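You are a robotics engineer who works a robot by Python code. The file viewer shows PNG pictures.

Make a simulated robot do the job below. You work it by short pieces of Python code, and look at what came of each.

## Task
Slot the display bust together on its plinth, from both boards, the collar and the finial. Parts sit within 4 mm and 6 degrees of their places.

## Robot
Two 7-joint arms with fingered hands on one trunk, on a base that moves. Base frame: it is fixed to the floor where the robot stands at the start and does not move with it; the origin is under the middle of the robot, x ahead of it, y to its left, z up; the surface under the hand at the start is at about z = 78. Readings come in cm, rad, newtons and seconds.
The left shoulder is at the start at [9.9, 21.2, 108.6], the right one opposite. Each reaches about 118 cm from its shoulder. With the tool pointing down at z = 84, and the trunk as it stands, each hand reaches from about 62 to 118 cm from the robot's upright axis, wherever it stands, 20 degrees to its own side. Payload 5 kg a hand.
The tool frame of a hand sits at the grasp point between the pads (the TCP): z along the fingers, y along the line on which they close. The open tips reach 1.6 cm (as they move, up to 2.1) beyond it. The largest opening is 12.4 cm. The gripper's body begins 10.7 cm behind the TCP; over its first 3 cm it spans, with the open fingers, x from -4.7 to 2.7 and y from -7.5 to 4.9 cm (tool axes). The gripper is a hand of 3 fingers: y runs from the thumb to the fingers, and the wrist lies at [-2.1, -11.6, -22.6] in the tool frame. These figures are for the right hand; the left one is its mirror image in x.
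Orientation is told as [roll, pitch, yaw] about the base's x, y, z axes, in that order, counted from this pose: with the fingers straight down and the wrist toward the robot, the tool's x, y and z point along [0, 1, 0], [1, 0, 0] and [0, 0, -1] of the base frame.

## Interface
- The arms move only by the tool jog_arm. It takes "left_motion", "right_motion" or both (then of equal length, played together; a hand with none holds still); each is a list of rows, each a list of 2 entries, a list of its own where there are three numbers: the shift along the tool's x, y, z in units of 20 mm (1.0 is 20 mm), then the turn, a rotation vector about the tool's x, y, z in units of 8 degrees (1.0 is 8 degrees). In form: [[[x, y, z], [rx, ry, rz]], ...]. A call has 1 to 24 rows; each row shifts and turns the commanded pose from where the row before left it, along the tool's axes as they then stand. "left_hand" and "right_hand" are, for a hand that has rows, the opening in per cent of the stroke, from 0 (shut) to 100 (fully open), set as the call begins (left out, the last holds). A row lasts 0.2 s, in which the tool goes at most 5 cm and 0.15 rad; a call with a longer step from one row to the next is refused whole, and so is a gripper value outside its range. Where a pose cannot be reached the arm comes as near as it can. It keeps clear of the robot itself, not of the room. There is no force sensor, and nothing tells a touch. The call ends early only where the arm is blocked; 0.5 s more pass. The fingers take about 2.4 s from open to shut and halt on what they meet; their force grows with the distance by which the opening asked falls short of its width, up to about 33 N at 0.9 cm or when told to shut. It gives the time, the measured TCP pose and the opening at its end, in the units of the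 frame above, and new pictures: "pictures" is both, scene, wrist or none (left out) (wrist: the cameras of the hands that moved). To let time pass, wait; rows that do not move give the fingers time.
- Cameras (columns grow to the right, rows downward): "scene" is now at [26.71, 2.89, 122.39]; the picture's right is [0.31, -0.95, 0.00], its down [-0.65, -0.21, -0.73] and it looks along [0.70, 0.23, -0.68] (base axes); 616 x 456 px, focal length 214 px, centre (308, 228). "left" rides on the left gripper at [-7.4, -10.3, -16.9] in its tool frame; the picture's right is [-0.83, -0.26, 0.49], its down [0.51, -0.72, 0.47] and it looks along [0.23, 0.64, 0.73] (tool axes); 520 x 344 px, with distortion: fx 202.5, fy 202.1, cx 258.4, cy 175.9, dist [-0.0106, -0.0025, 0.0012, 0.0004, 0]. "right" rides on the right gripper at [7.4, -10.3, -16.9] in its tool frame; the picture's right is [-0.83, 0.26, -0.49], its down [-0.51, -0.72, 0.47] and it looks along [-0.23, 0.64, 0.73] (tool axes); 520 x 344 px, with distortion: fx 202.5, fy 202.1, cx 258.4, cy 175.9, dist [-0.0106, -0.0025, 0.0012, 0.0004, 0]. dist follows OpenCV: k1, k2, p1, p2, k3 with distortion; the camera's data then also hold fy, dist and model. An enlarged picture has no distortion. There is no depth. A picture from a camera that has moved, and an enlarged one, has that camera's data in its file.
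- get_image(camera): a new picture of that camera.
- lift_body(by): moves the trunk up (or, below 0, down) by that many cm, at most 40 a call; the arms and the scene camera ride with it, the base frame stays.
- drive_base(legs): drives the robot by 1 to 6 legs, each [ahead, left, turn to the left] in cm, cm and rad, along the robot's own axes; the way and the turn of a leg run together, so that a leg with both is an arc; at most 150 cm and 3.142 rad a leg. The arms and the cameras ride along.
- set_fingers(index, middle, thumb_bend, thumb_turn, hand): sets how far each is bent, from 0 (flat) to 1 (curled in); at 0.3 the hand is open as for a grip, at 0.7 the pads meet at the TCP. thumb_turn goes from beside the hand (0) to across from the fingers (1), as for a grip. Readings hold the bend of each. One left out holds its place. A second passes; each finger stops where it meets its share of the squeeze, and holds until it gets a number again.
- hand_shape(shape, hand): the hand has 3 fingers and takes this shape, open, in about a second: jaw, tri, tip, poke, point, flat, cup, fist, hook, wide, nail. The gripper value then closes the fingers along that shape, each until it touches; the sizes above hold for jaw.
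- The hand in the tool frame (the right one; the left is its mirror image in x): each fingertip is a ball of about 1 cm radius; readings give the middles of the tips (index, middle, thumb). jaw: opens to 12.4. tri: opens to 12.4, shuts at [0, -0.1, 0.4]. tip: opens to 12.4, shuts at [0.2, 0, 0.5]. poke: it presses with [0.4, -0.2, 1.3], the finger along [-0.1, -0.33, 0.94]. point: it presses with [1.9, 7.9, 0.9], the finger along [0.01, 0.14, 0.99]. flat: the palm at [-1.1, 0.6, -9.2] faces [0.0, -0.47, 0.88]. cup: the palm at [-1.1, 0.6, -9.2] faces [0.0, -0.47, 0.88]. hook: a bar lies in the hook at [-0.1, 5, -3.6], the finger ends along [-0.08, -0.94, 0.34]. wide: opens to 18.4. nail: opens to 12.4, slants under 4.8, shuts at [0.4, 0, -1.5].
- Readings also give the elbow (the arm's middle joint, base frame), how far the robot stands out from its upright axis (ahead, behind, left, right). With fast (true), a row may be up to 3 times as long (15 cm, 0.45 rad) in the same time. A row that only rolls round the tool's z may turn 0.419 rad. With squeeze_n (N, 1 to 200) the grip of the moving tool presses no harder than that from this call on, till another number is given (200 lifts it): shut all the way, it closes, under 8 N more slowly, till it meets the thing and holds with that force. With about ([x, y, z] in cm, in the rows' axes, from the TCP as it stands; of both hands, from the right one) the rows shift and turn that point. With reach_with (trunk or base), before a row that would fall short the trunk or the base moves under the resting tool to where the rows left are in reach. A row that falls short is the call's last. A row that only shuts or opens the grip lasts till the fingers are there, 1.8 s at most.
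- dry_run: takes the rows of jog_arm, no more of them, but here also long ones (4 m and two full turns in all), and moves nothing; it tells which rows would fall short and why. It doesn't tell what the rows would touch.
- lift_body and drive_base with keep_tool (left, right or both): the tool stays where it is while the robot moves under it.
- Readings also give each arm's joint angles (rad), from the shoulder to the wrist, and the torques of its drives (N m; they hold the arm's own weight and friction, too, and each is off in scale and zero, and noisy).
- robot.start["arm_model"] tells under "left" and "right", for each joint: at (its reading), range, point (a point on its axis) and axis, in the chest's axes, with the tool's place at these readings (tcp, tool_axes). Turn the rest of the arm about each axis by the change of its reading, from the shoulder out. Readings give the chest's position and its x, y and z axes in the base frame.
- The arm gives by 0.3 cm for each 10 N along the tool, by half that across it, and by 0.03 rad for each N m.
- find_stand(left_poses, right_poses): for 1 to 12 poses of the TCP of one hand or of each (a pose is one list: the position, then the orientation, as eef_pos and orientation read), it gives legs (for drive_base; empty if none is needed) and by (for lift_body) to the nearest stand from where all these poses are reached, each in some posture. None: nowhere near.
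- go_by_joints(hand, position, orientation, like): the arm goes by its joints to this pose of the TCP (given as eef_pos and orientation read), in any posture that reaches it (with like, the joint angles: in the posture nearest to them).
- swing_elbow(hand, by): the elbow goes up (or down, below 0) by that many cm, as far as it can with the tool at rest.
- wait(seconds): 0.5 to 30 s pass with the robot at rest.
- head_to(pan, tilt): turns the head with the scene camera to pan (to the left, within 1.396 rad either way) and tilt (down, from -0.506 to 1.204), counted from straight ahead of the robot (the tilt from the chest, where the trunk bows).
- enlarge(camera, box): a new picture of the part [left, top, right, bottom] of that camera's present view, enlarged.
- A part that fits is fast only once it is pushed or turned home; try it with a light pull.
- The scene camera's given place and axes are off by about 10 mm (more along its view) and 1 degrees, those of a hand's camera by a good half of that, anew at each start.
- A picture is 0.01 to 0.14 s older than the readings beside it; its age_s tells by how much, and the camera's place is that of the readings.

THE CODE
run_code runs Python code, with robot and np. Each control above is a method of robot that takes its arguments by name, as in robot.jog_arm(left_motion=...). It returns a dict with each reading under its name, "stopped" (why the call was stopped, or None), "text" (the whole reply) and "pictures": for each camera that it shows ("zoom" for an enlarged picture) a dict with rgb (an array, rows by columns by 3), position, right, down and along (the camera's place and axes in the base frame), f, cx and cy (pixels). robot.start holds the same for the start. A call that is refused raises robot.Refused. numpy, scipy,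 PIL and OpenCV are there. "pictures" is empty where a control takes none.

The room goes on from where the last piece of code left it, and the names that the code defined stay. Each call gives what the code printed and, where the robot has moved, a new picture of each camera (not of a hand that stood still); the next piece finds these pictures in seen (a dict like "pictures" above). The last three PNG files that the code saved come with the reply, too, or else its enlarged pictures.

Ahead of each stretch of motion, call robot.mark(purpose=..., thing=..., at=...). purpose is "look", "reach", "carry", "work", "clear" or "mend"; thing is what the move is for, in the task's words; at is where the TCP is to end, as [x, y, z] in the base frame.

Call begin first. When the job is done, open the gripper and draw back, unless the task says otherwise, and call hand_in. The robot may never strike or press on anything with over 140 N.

Request:
begin()

```text
The code runs in /workdir/runs/start0.
time_s: 0.0
left_eef_pos: [61.1, 22.97, 111.59]
left_orientation: [0.001, 0.0, 0.0]
left_finger_gap: 12.39
left_shape: jaw
left_bend: [0.3, 0.3, 0.3, 0.97]
left_fingertips: [[-0.91, 7.12, 0.38], [1.63, 7.1, 0.55], [-0.04, -7.14, 0.25]]
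left_joint angles: [1.997, 0.911, -0.632, 2.225, 1.285, -2.011, 1.014]
left_joint torques: [32.53, 5.32, 11.48, -3.16, -0.99, 0.83, 0.22]
left_elbow: [40.9, 57.52, 105.23]
right_eef_pos: [62.12, -30.38, 106.63]
right_orientation: [0.0, -0.001, 0.0]
right_finger_gap: 12.36
right_shape: jaw
right_bend: [0.3, 0.3, 0.3, 0.97]
right_fingertips: [[0.83, 7.12, 0.4], [-1.53, 7.16, 0.5], [0.04, -7.22, 0.17]]
right_joint angles: [1.67, 0.946, -0.332, 2.232, 1.169, -2.009, 0.799]
right_joint torques: [29.28, 13.45, 8.21, -5.15, -1.08, 1.28, 0.17]
right_elbow: [36.69, -58.84, 97.12]
trunk travel left (down, up): [-27.5, 28.8]
robot x, y, heading: [0.02, 0.13, 0.001]
stands out: [71.7, 29.7, 67.1, 69.0]
chest position: [8.23, -0.05, 109.85]
chest axes: [[0.8074, 0.0, -0.59], [0.0, 1.0, 0.0], [0.59, 0.0, 0.8074]]
head pan, tilt: [0.314, 0.75]
at 0 s; pictures: scene, right, left
```

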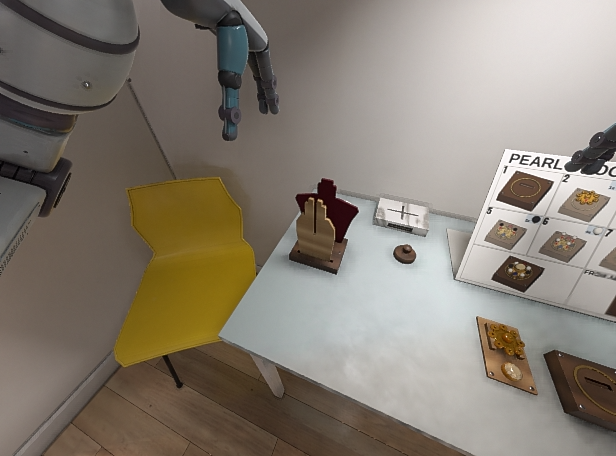

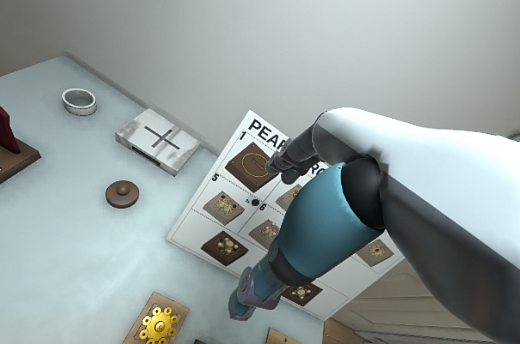

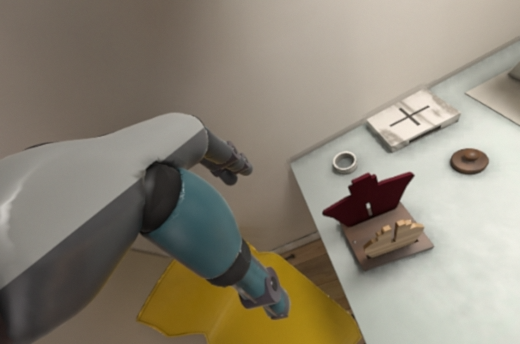

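```python
import pickle
print(robot.start.keys())
for k,v in robot.start['pictures'].items():
    print(k,{a:b for a,b in v.items() if a!='rgb'})
print(robot.start['arm_model'])
z1=robot.enlarge(camera='scene',box=[270,165,380,285])
z2=robot.enlarge(camera='scene',box=[350,180,450,280])
z3=robot.enlarge(camera='left',box=[310,135,450,280])
print(z1['text'])
```

```text
dict_keys(['stopped', 'text', 'time_s', 'left_eef_pos', 'left_orientation', 'left_finger_gap', 'left_shape', 'left_bend', 'left_fingertips', 'left_joint angles', 'left_joint torques', 'left_elbow', 'right_eef_pos', 'right_orientation', 'right_finger_gap', 'right_shape', 'right_bend', 'right_fingertips', 'right_joint angles', 'right_joint torques', 'right_elbow', 'trunk travel left (down, up)', 'robot x, y, heading', 'stands out', 'chest position', 'chest axes', 'head pan, tilt', 'pictures', 'arm_model'])
scene {'position': array([ 26.71,   2.89, 122.39]), 'right': array([ 0.3083, -0.9513,  0.    ]), 'down': array([-0.6486, -0.2102, -0.7315]), 'along': array([ 0.6959,  0.2256, -0.6818]), 'f': 213.5, 'cx': 308.0, 'cy': 228.0, 'age_s': 0.046}
right {'position': array([ 51.76, -23.1 , 123.69]), 'right': array([ 0.2616, -0.8304,  0.492 ]), 'down': array([-0.7219, -0.5068, -0.4714]), 'along': array([ 0.6407, -0.2319, -0.732 ]), 'f': 202.5, 'cx': 258.4, 'cy': 175.9, 'fy': 202.1, 'dist': array([-0.0106, -0.0025,  0.0012,  0.0004,  0.    ]), 'model': 'radial', 'age_s': 0.038}
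left {'position': array([ 50.77,  15.68, 128.46]), 'right': array([-0.2615, -0.8298, -0.4929]), 'down': array([-0.7229,  0.5068, -0.4696]), 'along': array([ 0.6395,  0.2335, -0.7324]), 'f': 202.5, 'cx': 258.4, 'cy': 175.9, 'fy': 202.1, 'dist': array([-0.0106, -0.0025,  0.0012,  0.0004,  0.    ]), 'model': 'radial', 'age_s': 0.022}
{'left': {'at': [1.99578, 0.91019, -0.63094, 2.22599, 1.28456, -2.0101, 1.01386], 'range': [[-1.15192, 2.96706], [-0.40143, 2.56563], [-2.56563, 2.56563], [0.03491, 2.51327], [-2.86234, 2.86234], [-2.00713, 2.00713], [-3.00197, 3.00197]], 'point': [[2.0, 12.79, 0.0], [2.0, 21.17, 0.0], [10.02, 32.51, 3.63], [29.07, 57.65, 15.43], [27.07, 48.25, 26.4], [19.02, 25.18, 43.86], [24.29, 25.18, 42.27]], 'axis': [[0.0, -1.0, 0.0], [-0.4123, 0.0, 0.911], [-0.559, -0.7896, -0.253], [0.8241, -0.4954, -0.2745], [0.2681, 0.7682, -0.5814], [-0.246, -0.5289, -0.8122], [-0.957, -0.0001, 0.2899]], 'slides': [False, False, False, False, False, False, False], 'tcp': [41.67, 23.05, 32.48], 'tool_axes': [[-0.0003, 1.0, -0.0004], [0.8075, 0.0005, 0.5898], [0.5898, -0.0002, -0.8075]]}, 'right': {'at': [1.66993, 0.94667, -0.33161, 2.23158, 1.16955, -2.00975, 0.79866], 'range': [[-1.15192, 2.96706], [-0.40143, 2.56563], [-2.56563, 2.56563], [0.03491, 2.51327], [-2.86234, 2.86234], [-2.00713, 2.00713], [-3.00197, 3.00197]], 'point': [[2.0, -12.8, 0.0], [2.0, -21.17, 0.0], [10.35, -32.82, 0.83], [30.43, -59.31, 6.24], [29.3, -52.03, 18.82], [22.59, -32.57, 40.68], [27.85, -32.57, 39.09]], 'axis': [[0.0, -1.0, 0.0], [0.099, 0.0, -0.9951], [0.5816, -0.8114, 0.0578], [-0.7957, -0.5526, 0.248], [-0.2233, 0.6482, 0.728], [0.2076, -0.6981, 0.6853], [0.957, -0.0001, -0.29]], 'slides': [False, False, False, False, False, False, False], 'tcp': [45.24, -30.43, 29.3], 'tool_axes':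 [[0.0002, 1.0, 0.0005], [0.8076, -0.0005, 0.5898], [0.5898, 0.0002, -0.8076]]}}
3.80 times; it has an f, cx and cy of its own
at 0 s; pictures: 002_zoom.png, 003_zoom.png, 004_zoom.png
```

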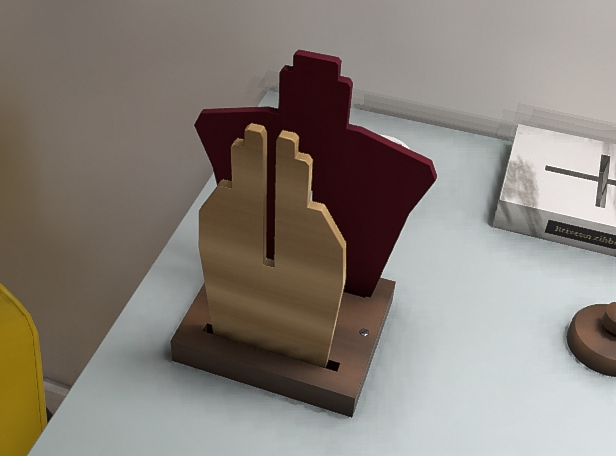

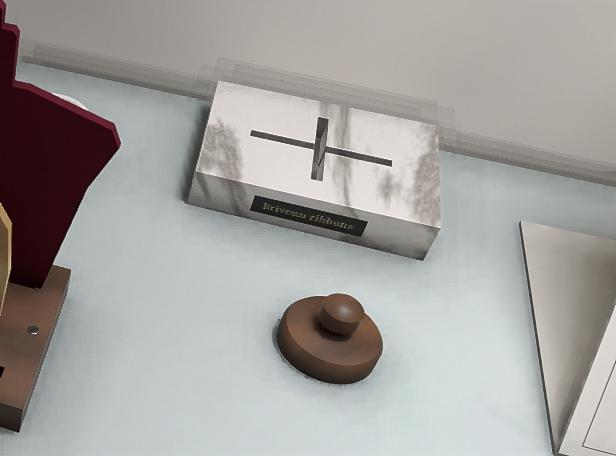

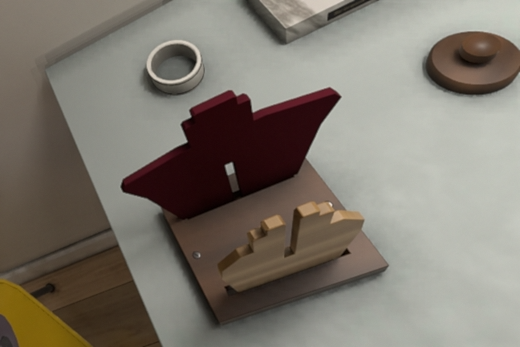

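```python
from PIL import Image
import cv2, os
print(os.getcwd(), os.listdir('.'))
P={}
def zoom(name,cam,box):
    r=robot.enlarge(camera=cam,box=box)
    p=r['pictures']['zoom']; P[name]=p
    Image.fromarray(p['rgb']).save(name+'.png')
    return p
P['s_rack']=z1['pictures']['zoom'];P['s_pl']=z2['pictures']['zoom'];P['l_rack']=z3['pictures']['zoom']
print({a:b for a,b in P['s_rack'].items() if a!='rgb'})
print({a:b for a,b in P['l_rack'].items() if a!='rgb'})
zoom('l_pl','left',[360,80,470,160])
zoom('r_pl','right',[105,100,205,185])
zoom('s_pl2','scene',[365,188,441,245])
```

```text
/workdir/runs/start0 ['now.json', '.link', '.new', '.mark', '.shown', 'printed.txt', 'pics']
{'position': array([ 26.71,   2.89, 122.39]), 'right': array([ 0.3083, -0.9513,  0.    ]), 'down': array([-0.6486, -0.2102, -0.7315]), 'along': array([ 0.6959,  0.2256, -0.6818]), 'f': 811.2, 'cx': 243.4, 'cy': 239.4, 'age_s': 0.046}
{'position': array([ 50.77,  15.68, 128.46]), 'right': array([-0.2615, -0.8298, -0.4929]), 'down': array([-0.7229,  0.5068, -0.4696]), 'along': array([ 0.6395,  0.2335, -0.7324]), 'f': 477.0, 'cx': -29.6, 'cy': 98.1, 'age_s': 0.022}
at 0 s; pictures: l_pl.png, r_pl.png, s_pl2.png
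```

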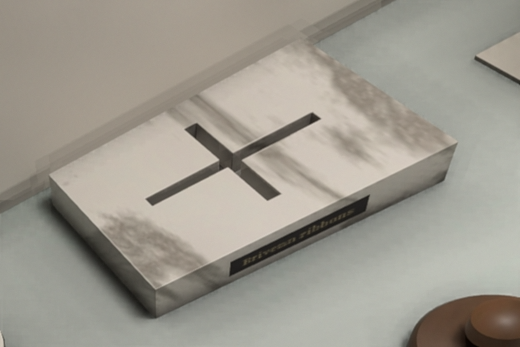

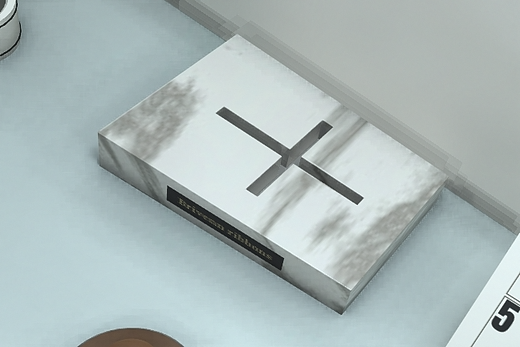

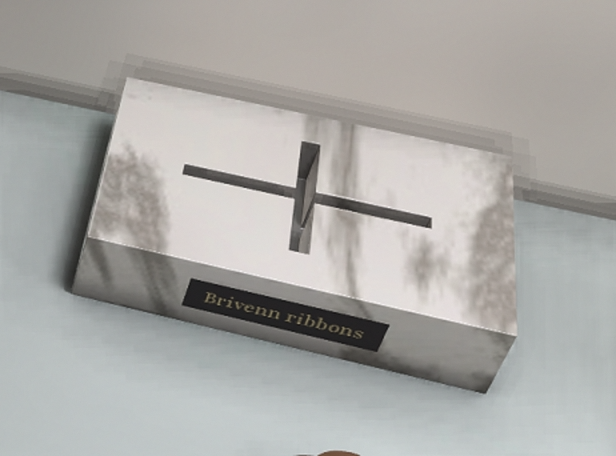

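```python
zoom('r_ring','right',[45,75,125,130])
zoom('r_fin','right',[85,168,165,221])
zoom('r_rack','right',[0,95,110,195])
```

```text
at 0 s; pictures: r_ring.png, r_fin.png, r_rack.png
```

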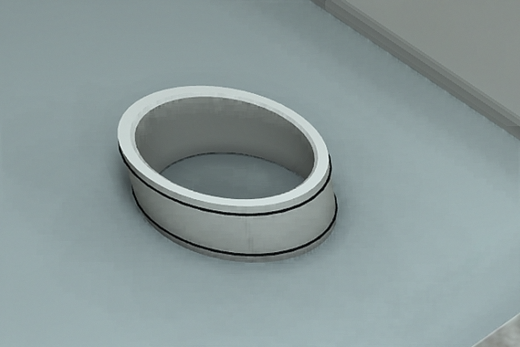

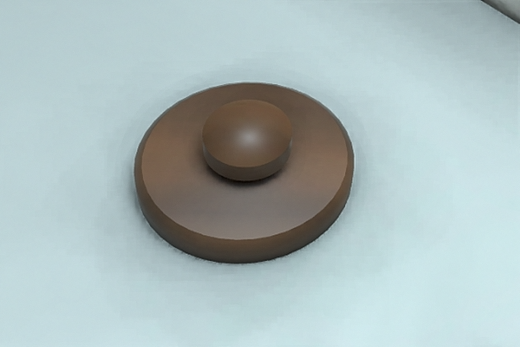

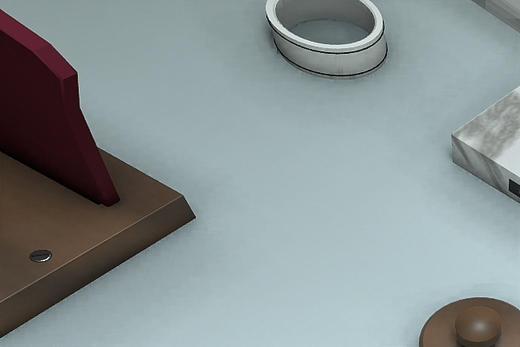

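```python
zoom('l_red','left',[320,165,420,231])
zoom('l_wood','left',[345,210,440,273])
zoom('s_top','scene',[290,172,366,229])
```

```text
at 0 s; pictures: l_red.png, l_wood.png, s_top.png
```

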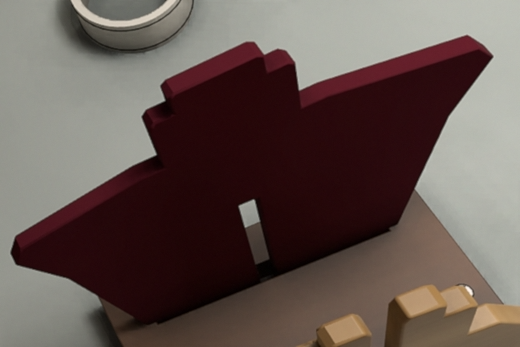

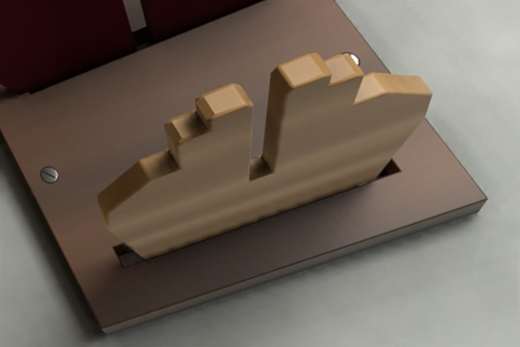

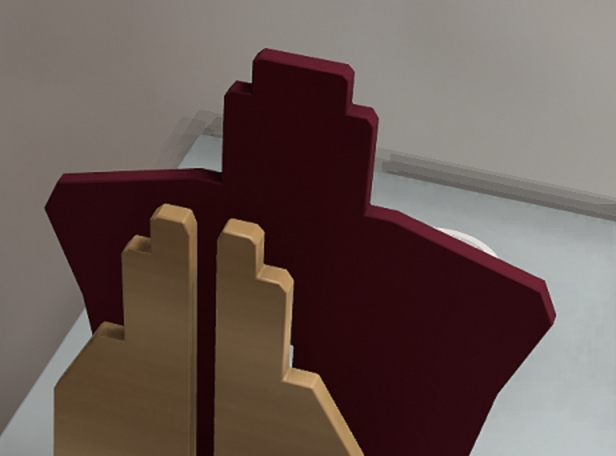

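```python
zoom('s_bot','scene',[282,220,358,277])
zoom('l_ring','left',[302,133,388,190])
zoom('l_fin','left',[425,132,511,189])
```

```text
at 0 s; pictures: s_bot.png, l_ring.png, l_fin.png
```

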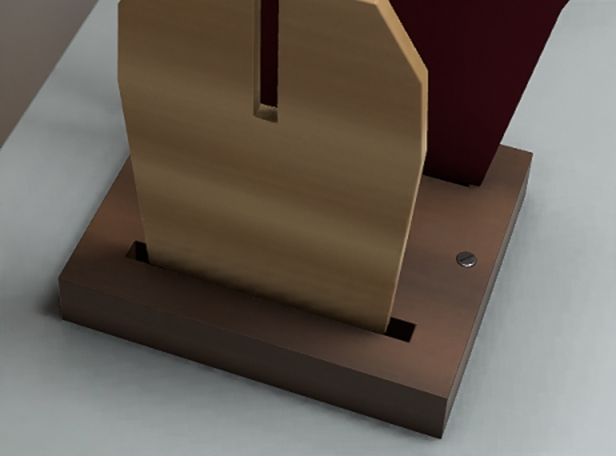

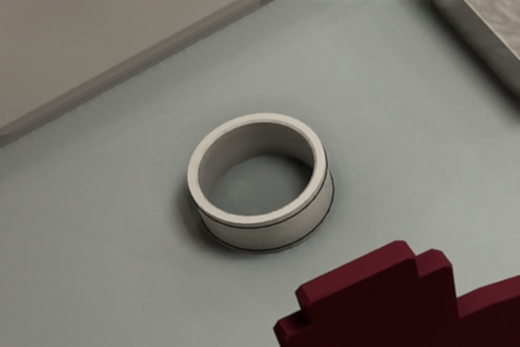

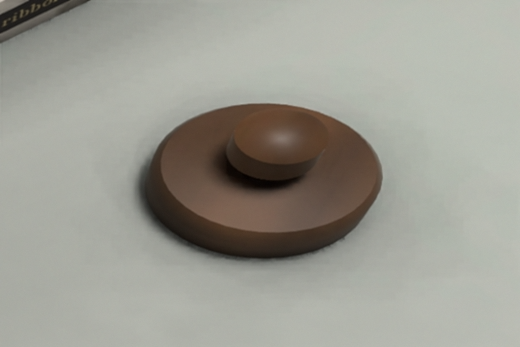

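```python
np.set_printoptions(precision=2,suppress=True,linewidth=160)
from scipy.spatial.transform import Rotation as Rot
from scipy.optimize import least_squares
def camR(p):
    M=np.array([p['right'],p['down'],p['along']]).T
    u,s,vt=np.linalg.svd(M); return u@vt
def ray(p,uv):
    if 'dist' in p and p.get('dist') is not None:
        K=np.array([[p['f'],0,p['cx']],[0,p['fy'],p['cy']],[0,0,1]])
        xy=cv2.undistortPoints(np.array([[uv]],float),K,np.array(p['dist']))[0,0]
    else: xy=[(uv[0]-p['cx'])/p['f'],(uv[1]-p['cy'])/p['f']]
    d=camR(p)@np.array([xy[0],xy[1],1]); return np.array(p['position'],float),d/np.linalg.norm(d)
def tri(obs):
    A=np.zeros((3,3));b=np.zeros(3);rs=[]
    for n,uv in obs:
        o,d=ray(P[n] if isinstance(n,str) else n,uv);M=np.eye(3)-np.outer(d,d);A+=M;b+=M@o;rs.append((o,M))
    X=np.linalg.solve(A,b);return X,np.array([np.linalg.norm(M@(X-o)) for o,M in rs])
def onz(n,uv,z):
    o,d=ray(P[n] if isinstance(n,str) else n,uv);return o+d*(z-o[2])/d[2]
OBS={
'pFL':[('l_pl',(50,175)),('r_pl',(236,35)),('s_pl2',(128,78))],
'pNL':[('l_pl',(155,290)),('r_pl',(98,132)),('s_pl2',(88,237))],
'pNR':[('l_pl',(459,143)),('r_pl',(350,289)),('s_pl2',(517,336))],
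'pFR':[('l_pl',(303,39)),('r_pl',(448,176)),('s_pl2',(513,157))],
'pNLb':[('l_pl',(157,318)),('r_pl',(99,165)),('s_pl2',(71,292))],
'pNRb':[('l_pl',(445,180)),('r_pl',(341,314)),('s_pl2',(486,393))],
'sLf':[('l_pl',(146,198)),('r_pl',(223,107)),('s_pl2',(185,164))],
'sLn':[('l_pl',(151,206)),('r_pl',(216,113)),('s_pl2',(182,174))],
'sRf':[('l_pl',(314,112)),('r_pl',(364,198)),('s_pl2',(431,217))],
'sRn':[('l_pl',(321,119)),('r_pl',(358,205)),('s_pl2',(432,228))],
'sFl':[('l_pl',(184,129)),('r_pl',(323,121)),('s_pl2',(302,141))],
'sFr':[('l_pl',(196,123)),('r_pl',(333,127)),('s_pl2',(320,145))],
'sNl':[('l_pl',(268,201)),('r_pl',(246,189)),('s_pl2',(289,250))],
'sNr':[('l_pl',(281,195)),('r_pl',(256,196)),('s_pl2',(309,254))],
'rNL':[('l_wood',(102,329)),('s_bot',(59,276))],
'rNR':[('l_wood',(487,199)),('s_bot',(447,398))],
'rNRb':[('l_wood',(478,212)),('s_bot',(441,438))],
'rFR':[('l_red',(415,189)),('s_bot',(533,153)),('r_rack',(183,195))],
'screwR':[('l_red',(465,292)),('s_bot',(466,259)),('r_rack',(40,256))],
'rsLn':[('l_wood',(122,268)),('s_bot',(125,257))],
'rsRn':[('l_wood',(402,171)),('s_bot',(411,342))],
'rsRf':[('l_wood',(392,159)),('s_bot',(417,324))],
'wslotL':[('l_wood',(249,181)),('s_bot',(256,119))],
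'wslotR':[('l_wood',(273,173)),('s_bot',(277,123))],
'wtopL':[('l_wood',(224,99)),('s_top',(175,212))],
'wtopR':[('l_wood',(301,68)),('s_top',(243,226))],
'rtop':[('l_red',(211,65)),('s_top',(305,58))],
'rshL':[('l_red',(15,255)),('s_top',(46,208))],
'rshR':[('l_red',(492,56)),('s_top',(554,321))],
'ring':[('l_ring',(257,168)),('r_ring',(224,146))],
'knob':[('l_fin',(281,137)),('r_fin',(247,133)),('s_pl',(342,308))],
}
for k,o in OBS.items():
    X,e=tri(o);print(k,X,e)
```

```text
pFL [88.89 -2.94 81.75] [0.61 0.6  1.14]
pNL [78.09 -2.22 81.69] [0.56 0.62 1.1 ]
pNR [ 77.1  -16.97  81.83] [0.66 0.8  1.36]
pFR [ 87.96 -17.72  81.82] [0.67 0.78 1.36]
pNLb [77.99 -2.23 78.98] [0.58 0.68 1.17]
pNRb [ 77.12 -17.    78.97] [0.64 0.84 1.39]
sLf [83.63 -5.48 81.78] [0.61 0.64 1.19]
sLn [83.09 -5.41 81.65] [0.61 0.65 1.18]
sRf [ 83.09 -14.53  81.8 ] [0.68 0.79 1.38]
sRn [ 82.51 -14.51  81.71] [0.64 0.78 1.34]
sFl [86.71 -9.89 81.66] [0.64 0.71 1.27]
sFr [ 86.67 -10.56  81.67] [0.65 0.7  1.27]
sNl [79.55 -9.4  81.73] [0.63 0.72 1.26]
sNr [ 79.46 -10.05  81.77] [0.61 0.72 1.24]
rNL [56.81 17.29 82.93] [0.17 0.17]
rNR [55.97  5.18 83.16] [0.3 0.3]
rNRb [55.97  5.18 81.24] [0.29 0.29]
rFR [66.85  3.99 81.33] [0.92 1.13 0.85]
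screwR [62.01  5.21 81.21] [0.41 1.   0.66]
rsLn [58.27 15.68 82.78] [0.21 0.21]
rsRn [57.57  6.58 83.16] [0.29 0.29]
rsRf [57.97  6.59 83.46] [0.23 0.23]
wslotL [57.71 11.45 90.54] [0.26 0.26]
wslotR [57.62 10.83 90.68] [0.28 0.28]
wtopL [57.66 11.97 99.81] [0.3 0.3]
wtopR [57.56 10.32 99.88] [0.32 0.32]
rtop [65.09 10.71 99.98] [0.4 0.4]
rshL [65.74 18.33 93.17] [0.38 0.38]
rshR [64.17  3.26 93.92] [0.39 0.39]
ring [81.09  7.4  81.43] [0.07 0.07]
knob [ 67.91 -11.    82.27] [0.61 0.82 1.33]
at 0 s; pictures: none, as the robot has not moved
```

```python
CAMOF={'s':'scene','l':'left','r':'right'}
CAL={'scene':np.zeros(6),'left':np.zeros(6),'right':np.zeros(6)}
def campose(p,cal):
    R=camR(p); return R@Rot.from_rotvec(cal[3:]).as_matrix(), np.array(p['position'],float)+R@cal[:3]
def proj(p,X,cal):
    R,o=campose(p,cal); Y=(np.atleast_2d(X)-o)@R
    x=Y[:,0]/Y[:,2];y=Y[:,1]/Y[:,2]
    if p.get('dist') is not None:
        k1,k2,p1,p2,k3=p['dist'];r2=x*x+y*y;g=1+k1*r2+k2*r2*r2
        x,y=x*g+2*p1*x*y+p2*(r2+2*x*x),y*g+p1*(r2+2*y*y)+2*p2*x*y
        return np.c_[p['f']*x+p['cx'],p['fy']*y+p['cy']]
    return np.c_[p['f']*x+p['cx'],p['f']*y+p['cy']]
def Rz(a): return Rot.from_euler('z',a).as_matrix()
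names=list(OBS)
X0=np.array([tri(OBS[k])[0] for k in names])
def unpack(v):
    cal={'scene':v[0:6],'left':v[6:12],'right':v[12:18]}
    return cal,dict(zip(names,v[18:].reshape(-1,3)))
def res(v):
    cal,X=unpack(v);r=[]
    for k in names:
        w=1/4 if k in('wtopL','wtopR','rtop','rshL','rshR','ring','knob','screwR') else 1/1.5
        for n,uv in OBS[k]:
            r+=list((proj(P[n],X[k],cal[CAMOF[n[0]]])[0]-uv)*w)
    r+=list(cal['scene']/[.7,.7,1.2,.012,.012,.012])
    for c in('left','right'): r+=list(cal[c]/[.4,.4,.6,.007,.007,.007])
    top=[k for k in names if k[0] in 'ps' and k[-1]!='b' and k!='screwR']
    zt=np.mean([X[k][2] for k in top]); r+=[(X[k][2]-zt)/.02 for k in top]
    top=['rNL','rNR','rFR','rsLn','rsRn','rsRf']
    zt=np.mean([X[k][2] for k in top]); r+=[(X[k][2]-zt)/.02 for k in top]
    r+=[(X['pNLb'][2]-X['pNRb'][2])/.02,(X['rNRb'][2]-X['pNRb'][2])/.03]
    for a in('pNL','pNR','rNR'): r+=list((X[a]-X[a+'b'])[:2]/.02)
    r+=[np.dot(X['pNL']-X['pNR'],X['pFR']-X['pNR'])/15/.03]
    return np.array(r)
s=least_squares(res,np.r_[np.zeros(18),X0.ravel()],loss='soft_l1')
cal,XX=unpack(s.x);print(s.cost)
for c in cal: print(c,cal[c][:3],np.degrees(cal[c][3:]))
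for k in names: print(k,XX[k],[ (proj(P[n],XX[k],cal[CAMOF[n[0]]])[0]-uv).round(1).tolist() for n,uv in OBS[k]])
CAL={c:cal[c].copy() for c in cal}
```

```text
35.98075176609296
scene [ 0.46  0.25 -1.99] [-0.61  0.21  0.32]
left [-0.08 -0.08  0.15] [-0.17 -0.04 -0.02]
right [-0.14 -0.02 -0.02] [-0.08 -0.07  0.02]
pFL [88.91 -3.38 81.37] [[-0.1, 0.2], [1.0, 0.6], [-0.7, 0.1]]
pNL [78.02 -2.64 81.37] [[0.5, -0.1], [0.1, 0.1], [-0.6, -0.6]]
pNR [ 77.05 -17.6   81.37] [[0.0, -0.3], [0.1, 0.7], [0.2, 0.3]]
pFR [ 87.99 -18.32  81.37] [[-0.4, -0.7], [-0.3, 0.6], [-1.0, 0.2]]
pNLb [78.01 -2.64 78.49] [[-1.1, 0.3], [0.8, -0.2], [0.4, 0.5]]
pNRb [ 77.05 -17.6   78.49] [[0.3, 0.6], [-0.4, -0.4], [0.5, -0.2]]
sLf [83.64 -5.94 81.37] [[-0.3, 1.1], [1.0, 0.3], [-0.1, 0.1]]
sLn [83.   -5.86 81.37] [[0.7, 0.2], [-0.2, -0.2], [-0.0, -0.6]]
sRf [ 83.09 -15.09  81.37] [[-1.1, 0.4], [-0.3, -0.2], [1.1, 0.5]]
sRn [ 82.44 -15.05  81.37] [[0.5, -0.3], [-0.4, -0.7], [-0.0, -0.1]]
sFl [ 86.63 -10.37  81.37] [[0.6, 0.3], [-0.3, -0.6], [0.2, -0.5]]
sFr [ 86.59 -11.06  81.37] [[0.5, -0.0], [-0.4, 0.0], [0.0, -0.7]]
sNl [79.49 -9.9  81.37] [[-0.0, 0.2], [-0.2, -0.2], [0.3, -0.0]]
sNr [ 79.43 -10.57  81.37] [[0.3, -0.3], [0.7, -0.2], [-0.7, 0.4]]
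rNL [57.28 17.33 80.66] [[-0.2, -0.5], [-0.2, 0.7]]
rNR [56.48  4.44 80.65] [[0.5, 0.3], [0.3, -1.5]]
rNRb [56.48  4.43 78.49] [[0.1, 0.5], [-0.2, -0.3]]
rFR [67.21  3.66 80.66] [[-14.1, -21.0], [0.8, 2.6], [-1.3, 1.5]]
screwR [61.92  4.94 80.72] [[0.1, 2.1], [0.8, -0.0], [0.6, -1.8]]
rsLn [58.77 15.6  80.66] [[0.6, 0.6], [-0.0, -1.7]]
rsRn [58.17  5.94 80.66] [[0.2, 0.3], [0.1, -0.5]]
rsRf [58.7   5.89 80.66] [[-0.2, -2.5], [-0.7, 4.8]]
wslotL [58.24 11.14 88.86] [[0.2, -0.3], [-0.3, 0.1]]
wslotR [58.15 10.48 88.99] [[-0.1, 0.1], [0.1, -0.0]]
wtopL [58.13 11.7  98.94] [[-0.0, 0.1], [0.1, -0.0]]
wtopR [58.05  9.95 98.95] [[-0.0, 0.0], [0.0, -0.0]]
rtop [65.86 10.32 99.07] [[-0.2, 0.5], [0.5, -0.2]]
rshL [66.45 18.31 91.97] [[-1.7, 3.0], [3.1, -0.5]]
rshR [65.13  2.4  92.29] [[0.4, -1.1], [-1.0, 0.4]]
ring [81.08  7.58 81.36] [[0.0, 0.1], [0.0, -0.0]]
knob [ 67.78 -11.56  81.84] [[0.2, 1.6], [0.3, -1.6], [1.7, 0.6]]
at 0 s; pictures: none, as the robot has not moved
```

```python
OBS['rFR']=OBS['rFR'][1:]
del OBS['rsRf']; names=list(OBS)
def res(v):
    cal,X=unpack(v);r=[]
    for k in names:
        w=1/4 if k in('wtopL','wtopR','rtop','rshL','rshR','ring','knob','screwR') else 1/1.0
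        for n,uv in OBS[k]:
            r+=list((proj(P[n],X[k],cal[CAMOF[n[0]]])[0]-uv)*w)
    r+=list(cal['scene']/[.7,.7,1.4,.012,.012,.012])
    for c in('left','right'): r+=list(cal[c]/[.4,.4,.6,.007,.007,.007])
    top=[k for k in names if k[0] in 'ps' and k[-1]!='b' and k!='screwR']
    zt=np.mean([X[k][2] for k in top]); r+=[(X[k][2]-zt)/.02 for k in top]
    top=['rNL','rNR','rFR','rsLn','rsRn']
    zt=np.mean([X[k][2] for k in top]); r+=[(X[k][2]-zt)/.02 for k in top]
    r+=[(X['pNLb'][2]-X['pNRb'][2])/.02,(X['rNRb'][2]-X['pNRb'][2])/.03]
    for a in('pNL','pNR','rNR'): r+=list((X[a]-X[a+'b'])[:2]/.02)
    r+=[np.dot(X['pNL']-X['pNR'],X['pFR']-X['pNR'])/15/.03]
    return np.array(r)
s=least_squares(res,np.r_[np.zeros(18),np.array([XX[k] for k in names]).ravel()],loss='soft_l1')
cal,XX=unpack(s.x);print(s.cost);CAL={c:cal[c].copy() for c in cal}
for c in cal: print(c,cal[c][:3],np.degrees(cal[c][3:]))
for k in names: print(k,XX[k])
from PIL import ImageDraw
def rectify(p,cam,O,U,V,ur,vr,sc=40,gain=1.0,grid=True):
    us=np.arange(ur[0],ur[1],1/sc);vs=np.arange(vr[1],vr[0],-1/sc)
    uu,vv=np.meshgrid(us,vs);X=O+uu[...,None]*U+vv[...,None]*V
    q=proj(p,X.reshape(-1,3),CAL[cam]).reshape(*uu.shape,2).astype(np.float32)
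    im=cv2.remap(p['rgb'],q[...,0]-0.5,q[...,1]-0.5,cv2.INTER_CUBIC)
    im=(255*(im/255.)**(1/gain)).astype(np.uint8)
    I=Image.fromarray(im);d=ImageDraw.Draw(I,'RGBA')
    if grid:
        for u in range(int(np.ceil(ur[0])),int(ur[1])+1):
            x=(u-ur[0])*sc;d.line([x,0,x,I.size[1]],fill=(0,255,255,70));d.text((x+2,2),str(u),fill=(0,255,255,255))
        for v in range(int(np.ceil(vr[0])),int(vr[1])+1):
            y=(vr[1]-v)*sc;d.line([0,y,I.size[0],y],fill=(0,255,255,70));d.text((2,y+2),str(v),fill=(0,255,255,255))
    return I
yawR=np.arctan2(*(XX['rNL']-XX['rNR'])[[0,1]])*-1;print(np.degrees(yawR))
ex,ey,ez=Rz(yawR).T
Ow=(XX['rsLn']+XX['rsRn'])/2;Ow[2]=0;print(Ow)
def hcat(ims):
    W=sum(i.size[0] for i in ims);H=max(i.size[1] for i in ims);I=Image.new('RGB',(W,H));x=0
    for i in ims:I.paste(i,(x,0));x+=i.size[0]
    return I
hcat([rectify(P['s_rack'],'scene',Ow,-ey,ez,(-6,6),(78,101)),rectify(P['l_wood'],'left',Ow,-ey,ez,(-6,6),(78,101))]).save('a.png')
Or=Ow+ex*7.3
hcat([rectify(P['s_rack'],'scene',Or,-ey,ez,(-9,9),(78,101),gain=1.8),rectify(P['l_red'],'left',Or,-ey,ez,(-9,9),(78,101),gain=1.8)]).save('b.png')
```

```text
12.890151099616569
scene [ 0.48  0.26 -2.11] [-0.59  0.17  0.3 ]
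left [-0.09 -0.08  0.03] [-0.15 -0.13 -0.03]
right [-0.15 -0.02  0.05] [-0.08 -0.04  0.1 ]
pFL [89.02 -3.39 81.34]
pNL [78.1  -2.65 81.33]
pNR [ 77.12 -17.64  81.34]
pFR [ 88.1  -18.37  81.34]
pNLb [78.1  -2.65 78.45]
pNRb [ 77.13 -17.64  78.45]
sLf [83.73 -5.96 81.34]
sLn [83.1  -5.88 81.33]
sRf [ 83.18 -15.12  81.34]
sRn [ 82.53 -15.09  81.34]
sFl [ 86.74 -10.4   81.33]
sFr [ 86.69 -11.08  81.33]
sNl [79.57 -9.93 81.34]
sNr [ 79.51 -10.6   81.34]
rNL [57.29 17.37 80.58]
rNR [56.49  4.43 80.57]
rNRb [56.49  4.43 78.45]
rFR [67.43  3.71 80.57]
screwR [61.98  4.93 80.64]
rsLn [58.79 15.63 80.57]
rsRn [58.19  5.93 80.57]
wslotL [58.23 11.15 88.87]
wslotR [58.14 10.49 89.  ]
wtopL [58.11 11.7  98.98]
wtopR [58.03  9.96 98.99]
rtop [65.85 10.33 99.12]
rshL [66.46 18.34 92.  ]
rshR [65.14  2.39 92.32]
ring [81.22  7.59 81.28]
knob [ 67.83 -11.59  81.84]
-3.5297506937425633
[58.49 10.78  0.  ]
at 0 s; pictures: a.png, b.png
```

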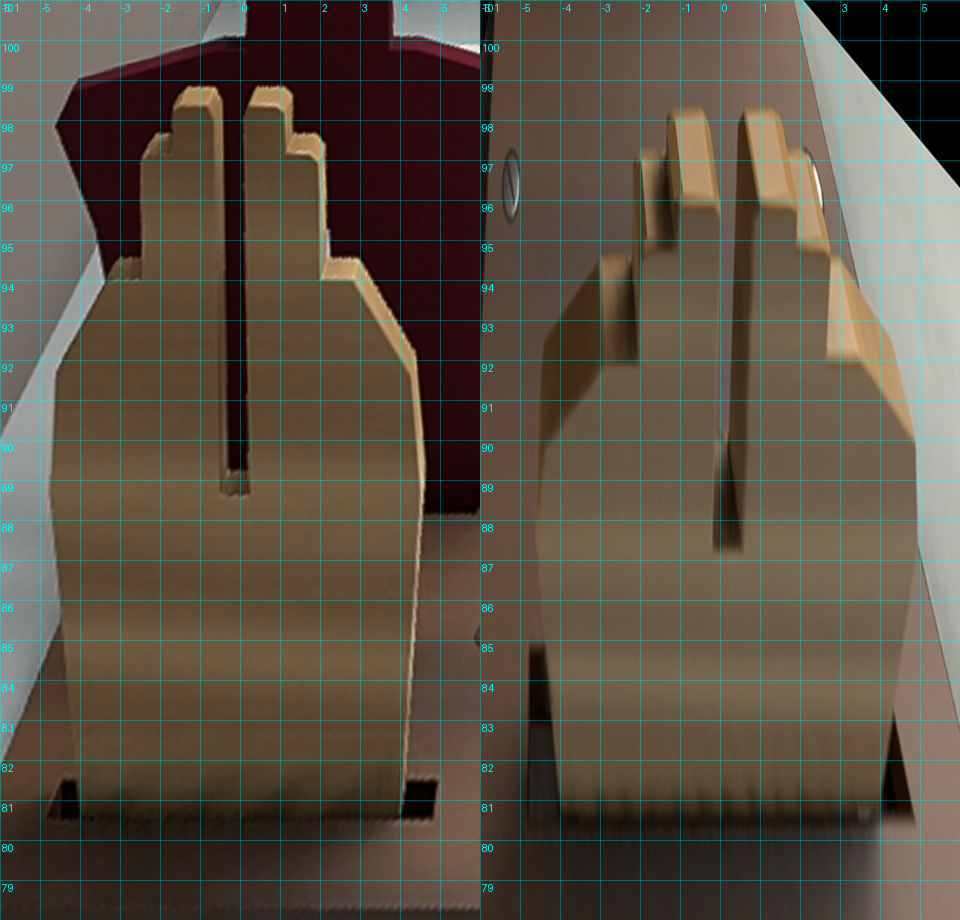

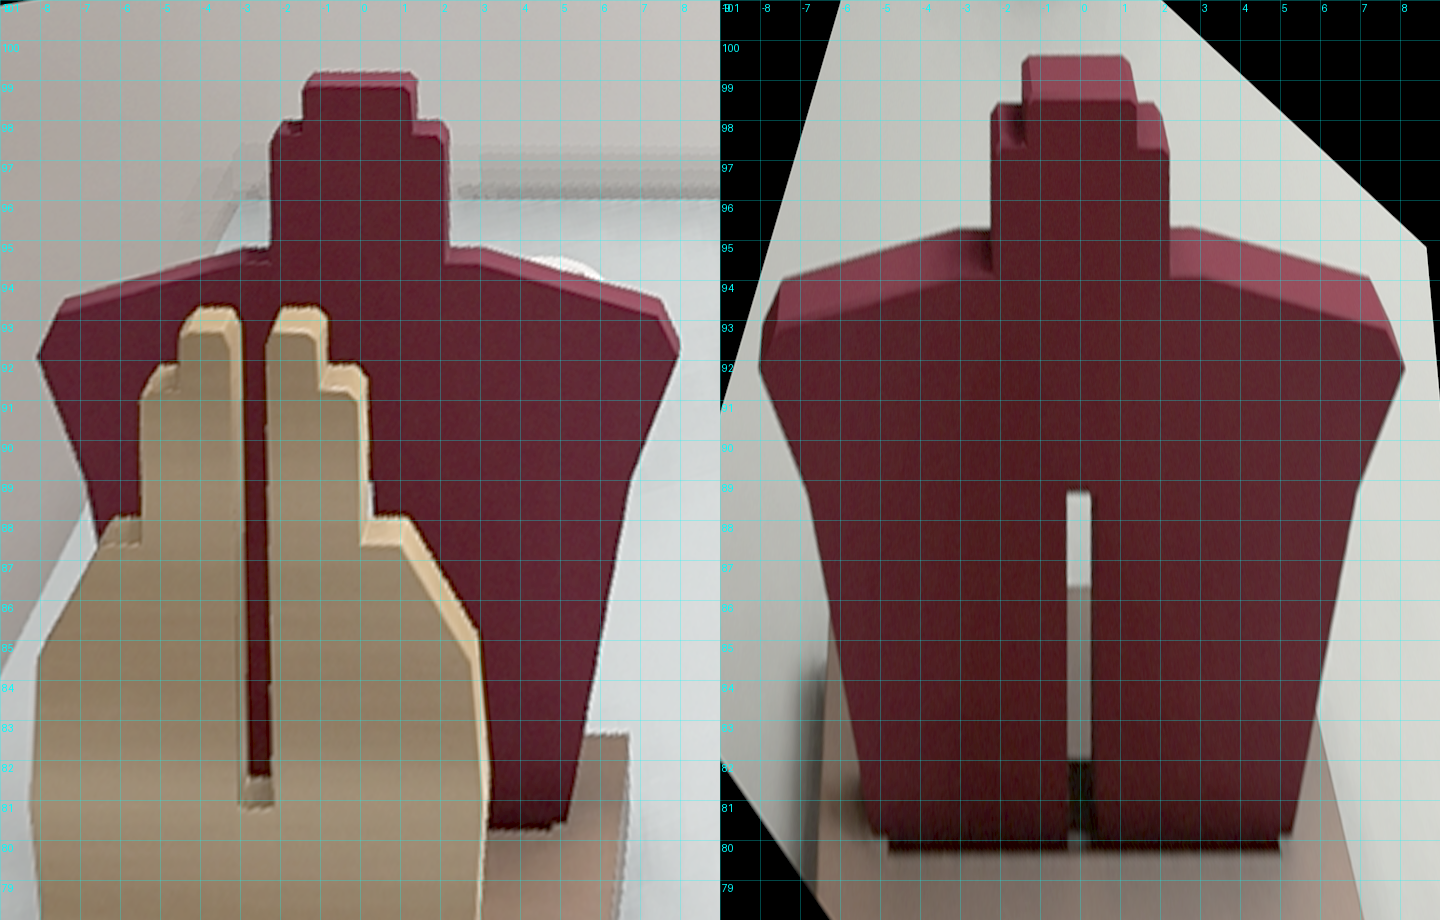

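```python
zoom('l_wall','left',[260,140,380,280])
for k in ['scene','left','right']: P[k[0]+'_0']=robot.start['pictures'][k]
def cray(n,uv,cam=None):
    p=P[n] if isinstance(n,str) else n; cam=cam or CAMOF[n[0]]
    o,d=ray(p,uv);R0=camR(p);R,o=campose(p,CAL[cam]);return o,R@R0.T@d
def conz(n,uv,z,cam=None):
    o,d=cray(n,uv,cam);return o+d*(z-o[2])/d[2]
def ctri(obs):
    A=np.zeros((3,3));b=np.zeros(3);rs=[]
    for ob in obs:
        o,d=cray(*ob);M=np.eye(3)-np.outer(d,d);A+=M;b+=M@o;rs.append((o,M))
    X=np.linalg.solve(A,b);return X,np.array([np.linalg.norm(M@(X-o)) for o,M in rs])
print('table far-left corner',conz('l_rack',(47,67),78.45),'near-left',conz('s_0',(220,336),78.45), 'near edge',conz('s_0',(470,452),78.45))
print('sign TL',ctri([('s_0',(503,150)),('r_0',(250,110))]),'BL',ctri([('s_0',(456,278)),('r_0',(167,238))]),'foot',conz('s_0',(447,229),78.45))
for pos,ori in [([58.1,10.8,96.5],[0,0,-.06]),([65.9,10.3,96.5],[0,0,-.06]),([83.1,-10.5,97.3],[0,0,-.065-np.pi/2]),([83.1,-10.5,112],[0,0,-.065])]:
    print(pos,robot.find_stand(left_poses=[pos+ori])['text'])
```

```text
table far-left corner [92.12 20.24 78.45] near-left [35.19 23.68 78.45] near edge [ 32.39 -20.53  78.45]
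sign TL (array([ 79.54, -23.99, 104.41]), array([0.05, 0.05])) BL (array([ 63.86, -23.42,  79.08]), array([0., 0.])) foot [ 82.8  -24.21  78.45]
[58.1, 10.8, 96.5] legs: []
by: 0.0
[65.9, 10.3, 96.5] legs: []
by: 0.0
[83.1, -10.5, 97.3] legs: [[7.5, 0.0, 0.0]]
by: 0.0
[83.1, -10.5, 112] legs: []
by: 0.0
at 0 s; pictures: scene, l_wall.png
```

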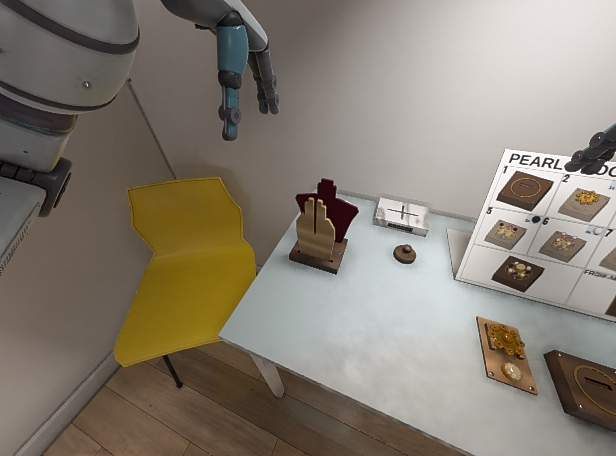

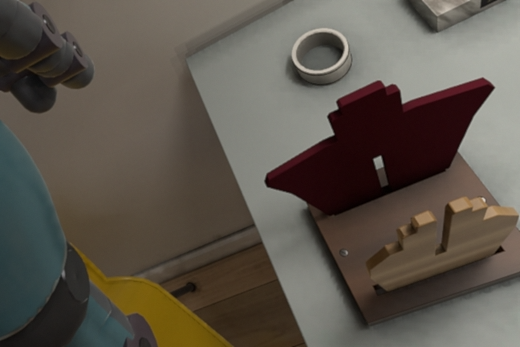

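```python
print('wall foot',conz('l_wall',(262,243),0),conz('l_wall',(160,282),0))
R0=np.array([[0,1,0],[1,0,0],[0,0,-1.]]).T
def ori2R(o): return Rot.from_euler('xyz',o).as_matrix()@R0
def R2ori(R): return Rot.from_matrix(R@R0.T).as_euler('xyz')
AM=robot.start['arm_model']
def fk(side,q,st):
    m=AM[side];T=np.eye(4);pts=[]
    for a,pt,q0,qq in zip(m['axis'],m['point'],m['at'],q):
        a=np.array(a)/np.linalg.norm(a);pt=np.array(pt)
        pts.append(T[:3,:3]@pt+T[:3,3])
        Rj=Rot.from_rotvec(a*(qq-q0)).as_matrix();Tj=np.eye(4);Tj[:3,:3]=Rj;Tj[:3,3]=pt-Rj@pt;T=T@Tj
    C=np.array(st['chest axes']).T;c=np.array(st['chest position'])
    pos=c+C@(T[:3,:3]@np.array(m['tcp'])+T[:3,3]);R=C@T[:3,:3]@np.array(m['tool_axes']).T
    return pos,R,np.array([c+C@p for p in pts])
st=robot.start
print(fk('left',st['left_joint angles'],st))
def ik(side,pos,R,q0,st,wq=0.02):
    rg=np.array(AM[side]['range'])
    def f(q):
        p,Rr,_=fk(side,q,st);return np.r_[p-pos,30*Rot.from_matrix(Rr@R.T).as_rotvec(),wq*(q-q0)]
    s=least_squares(f,np.clip(q0,rg[:,0]+1e-3,rg[:,1]-1e-3),bounds=(rg[:,0],rg[:,1]))
    return s.x,np.linalg.norm(s.fun[:6]),fk(side,s.x,st)[2]
q=np.array(st['left_joint angles'])
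for pos,ori in [([58.1,10.8,103],[0,0,-.06]),([58.1,10.8,96.5],[0,0,-.06]),([65.9,10.3,96.5],[0,0,-.06]),([83.1,-10.5,112],[0,0,-.065]),([83.1,-10.5,97.3],[0,0,-.065]),([83.1,-10.5,97.3],[0,0,-.065-np.pi/2]),([81.2,7.6,80.5],[0,0,-.06]),([67.8,-11.6,80.5],[0,0,-.06])]:
    qq,e,pts=ik('left',np.array(pos),ori2R(ori),q,st);print(pos,ori,qq,round(e,2),'elbow',pts[3],'wrist',pts[5])
```

```text
wall foot [92.45 32.7   0.  ] [94.76 61.71  0.  ]
(array([ 61.04,  23.06, 111.51]), array([[-0.,  1., -0.],
       [ 1.,  0.,  0.],
       [ 0., -0., -1.]]), array([[  9.84,  12.74, 108.67],
       [  9.84,  21.12, 108.67],
       [ 18.46,  32.47, 106.88],
       [ 40.78,  57.62, 105.2 ],
       [ 45.65,  48.23, 115.23],
       [ 49.49,  25.16, 134.07],
       [ 52.8 ,  25.17, 129.67]]))
[58.1, 10.8, 103] [0, 0, -0.06] [ 1.96  0.73 -0.81  2.38  1.17 -2.01  1.25] 0.0 elbow [ 46.63  51.2  102.06] wrist [ 46.67  13.62 125.55]
[58.1, 10.8, 96.5] [0, 0, -0.06] [ 1.81  0.76 -0.84  2.43  1.03 -1.96  1.23] 0.0 elbow [44.64 52.04 97.07] wrist [ 46.67  13.62 119.05]
[65.9, 10.3, 96.5] [0, 0, -0.06] [ 1.83  0.72 -0.88  2.24  0.96 -1.87  1.11] 0.0 elbow [45.84 50.68 97.18] wrist [ 54.47  13.12 119.05]
[83.1, -10.5, 112] [0, 0, -0.065] [ 2.22  0.19 -1.02  1.48  0.91 -1.81  0.96] 0.0 elbow [ 57.34  27.34 111.42] wrist [ 71.69  -7.62 134.55]
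[83.1, -10.5, 97.3] [0, 0, -0.065] [ 2.02  0.25 -1.09  1.61  0.79 -1.72  1.03] 0.0 elbow [ 56.51  29.89 101.79] wrist [ 71.69  -7.62 119.85]
[83.1, -10.5, 97.3] [0, 0, -1.6357963267948965] [ 1.93  0.15 -0.77  1.22  1.44 -1.66 -0.7 ] 0.0 elbow [56.42 25.82 98.17] wrist [ 85.97   0.91 119.85]
[81.2, 7.6, 80.5] [0, 0, -0.06] [ 1.7   0.61 -1.04  1.85  0.69 -1.51  0.94] 0.0 elbow [46.62 46.11 90.64] wrist [ 69.77  10.42 103.05]
[67.8, -11.6, 80.5] [0, 0, -0.06] [ 1.75  0.32 -1.23  2.01  0.58 -1.79  1.3 ] 0.0 elbow [52.13 33.2  89.49] wrist [ 56.37  -8.78 103.05]
at 0 s; pictures: none, as the robot has not moved
```

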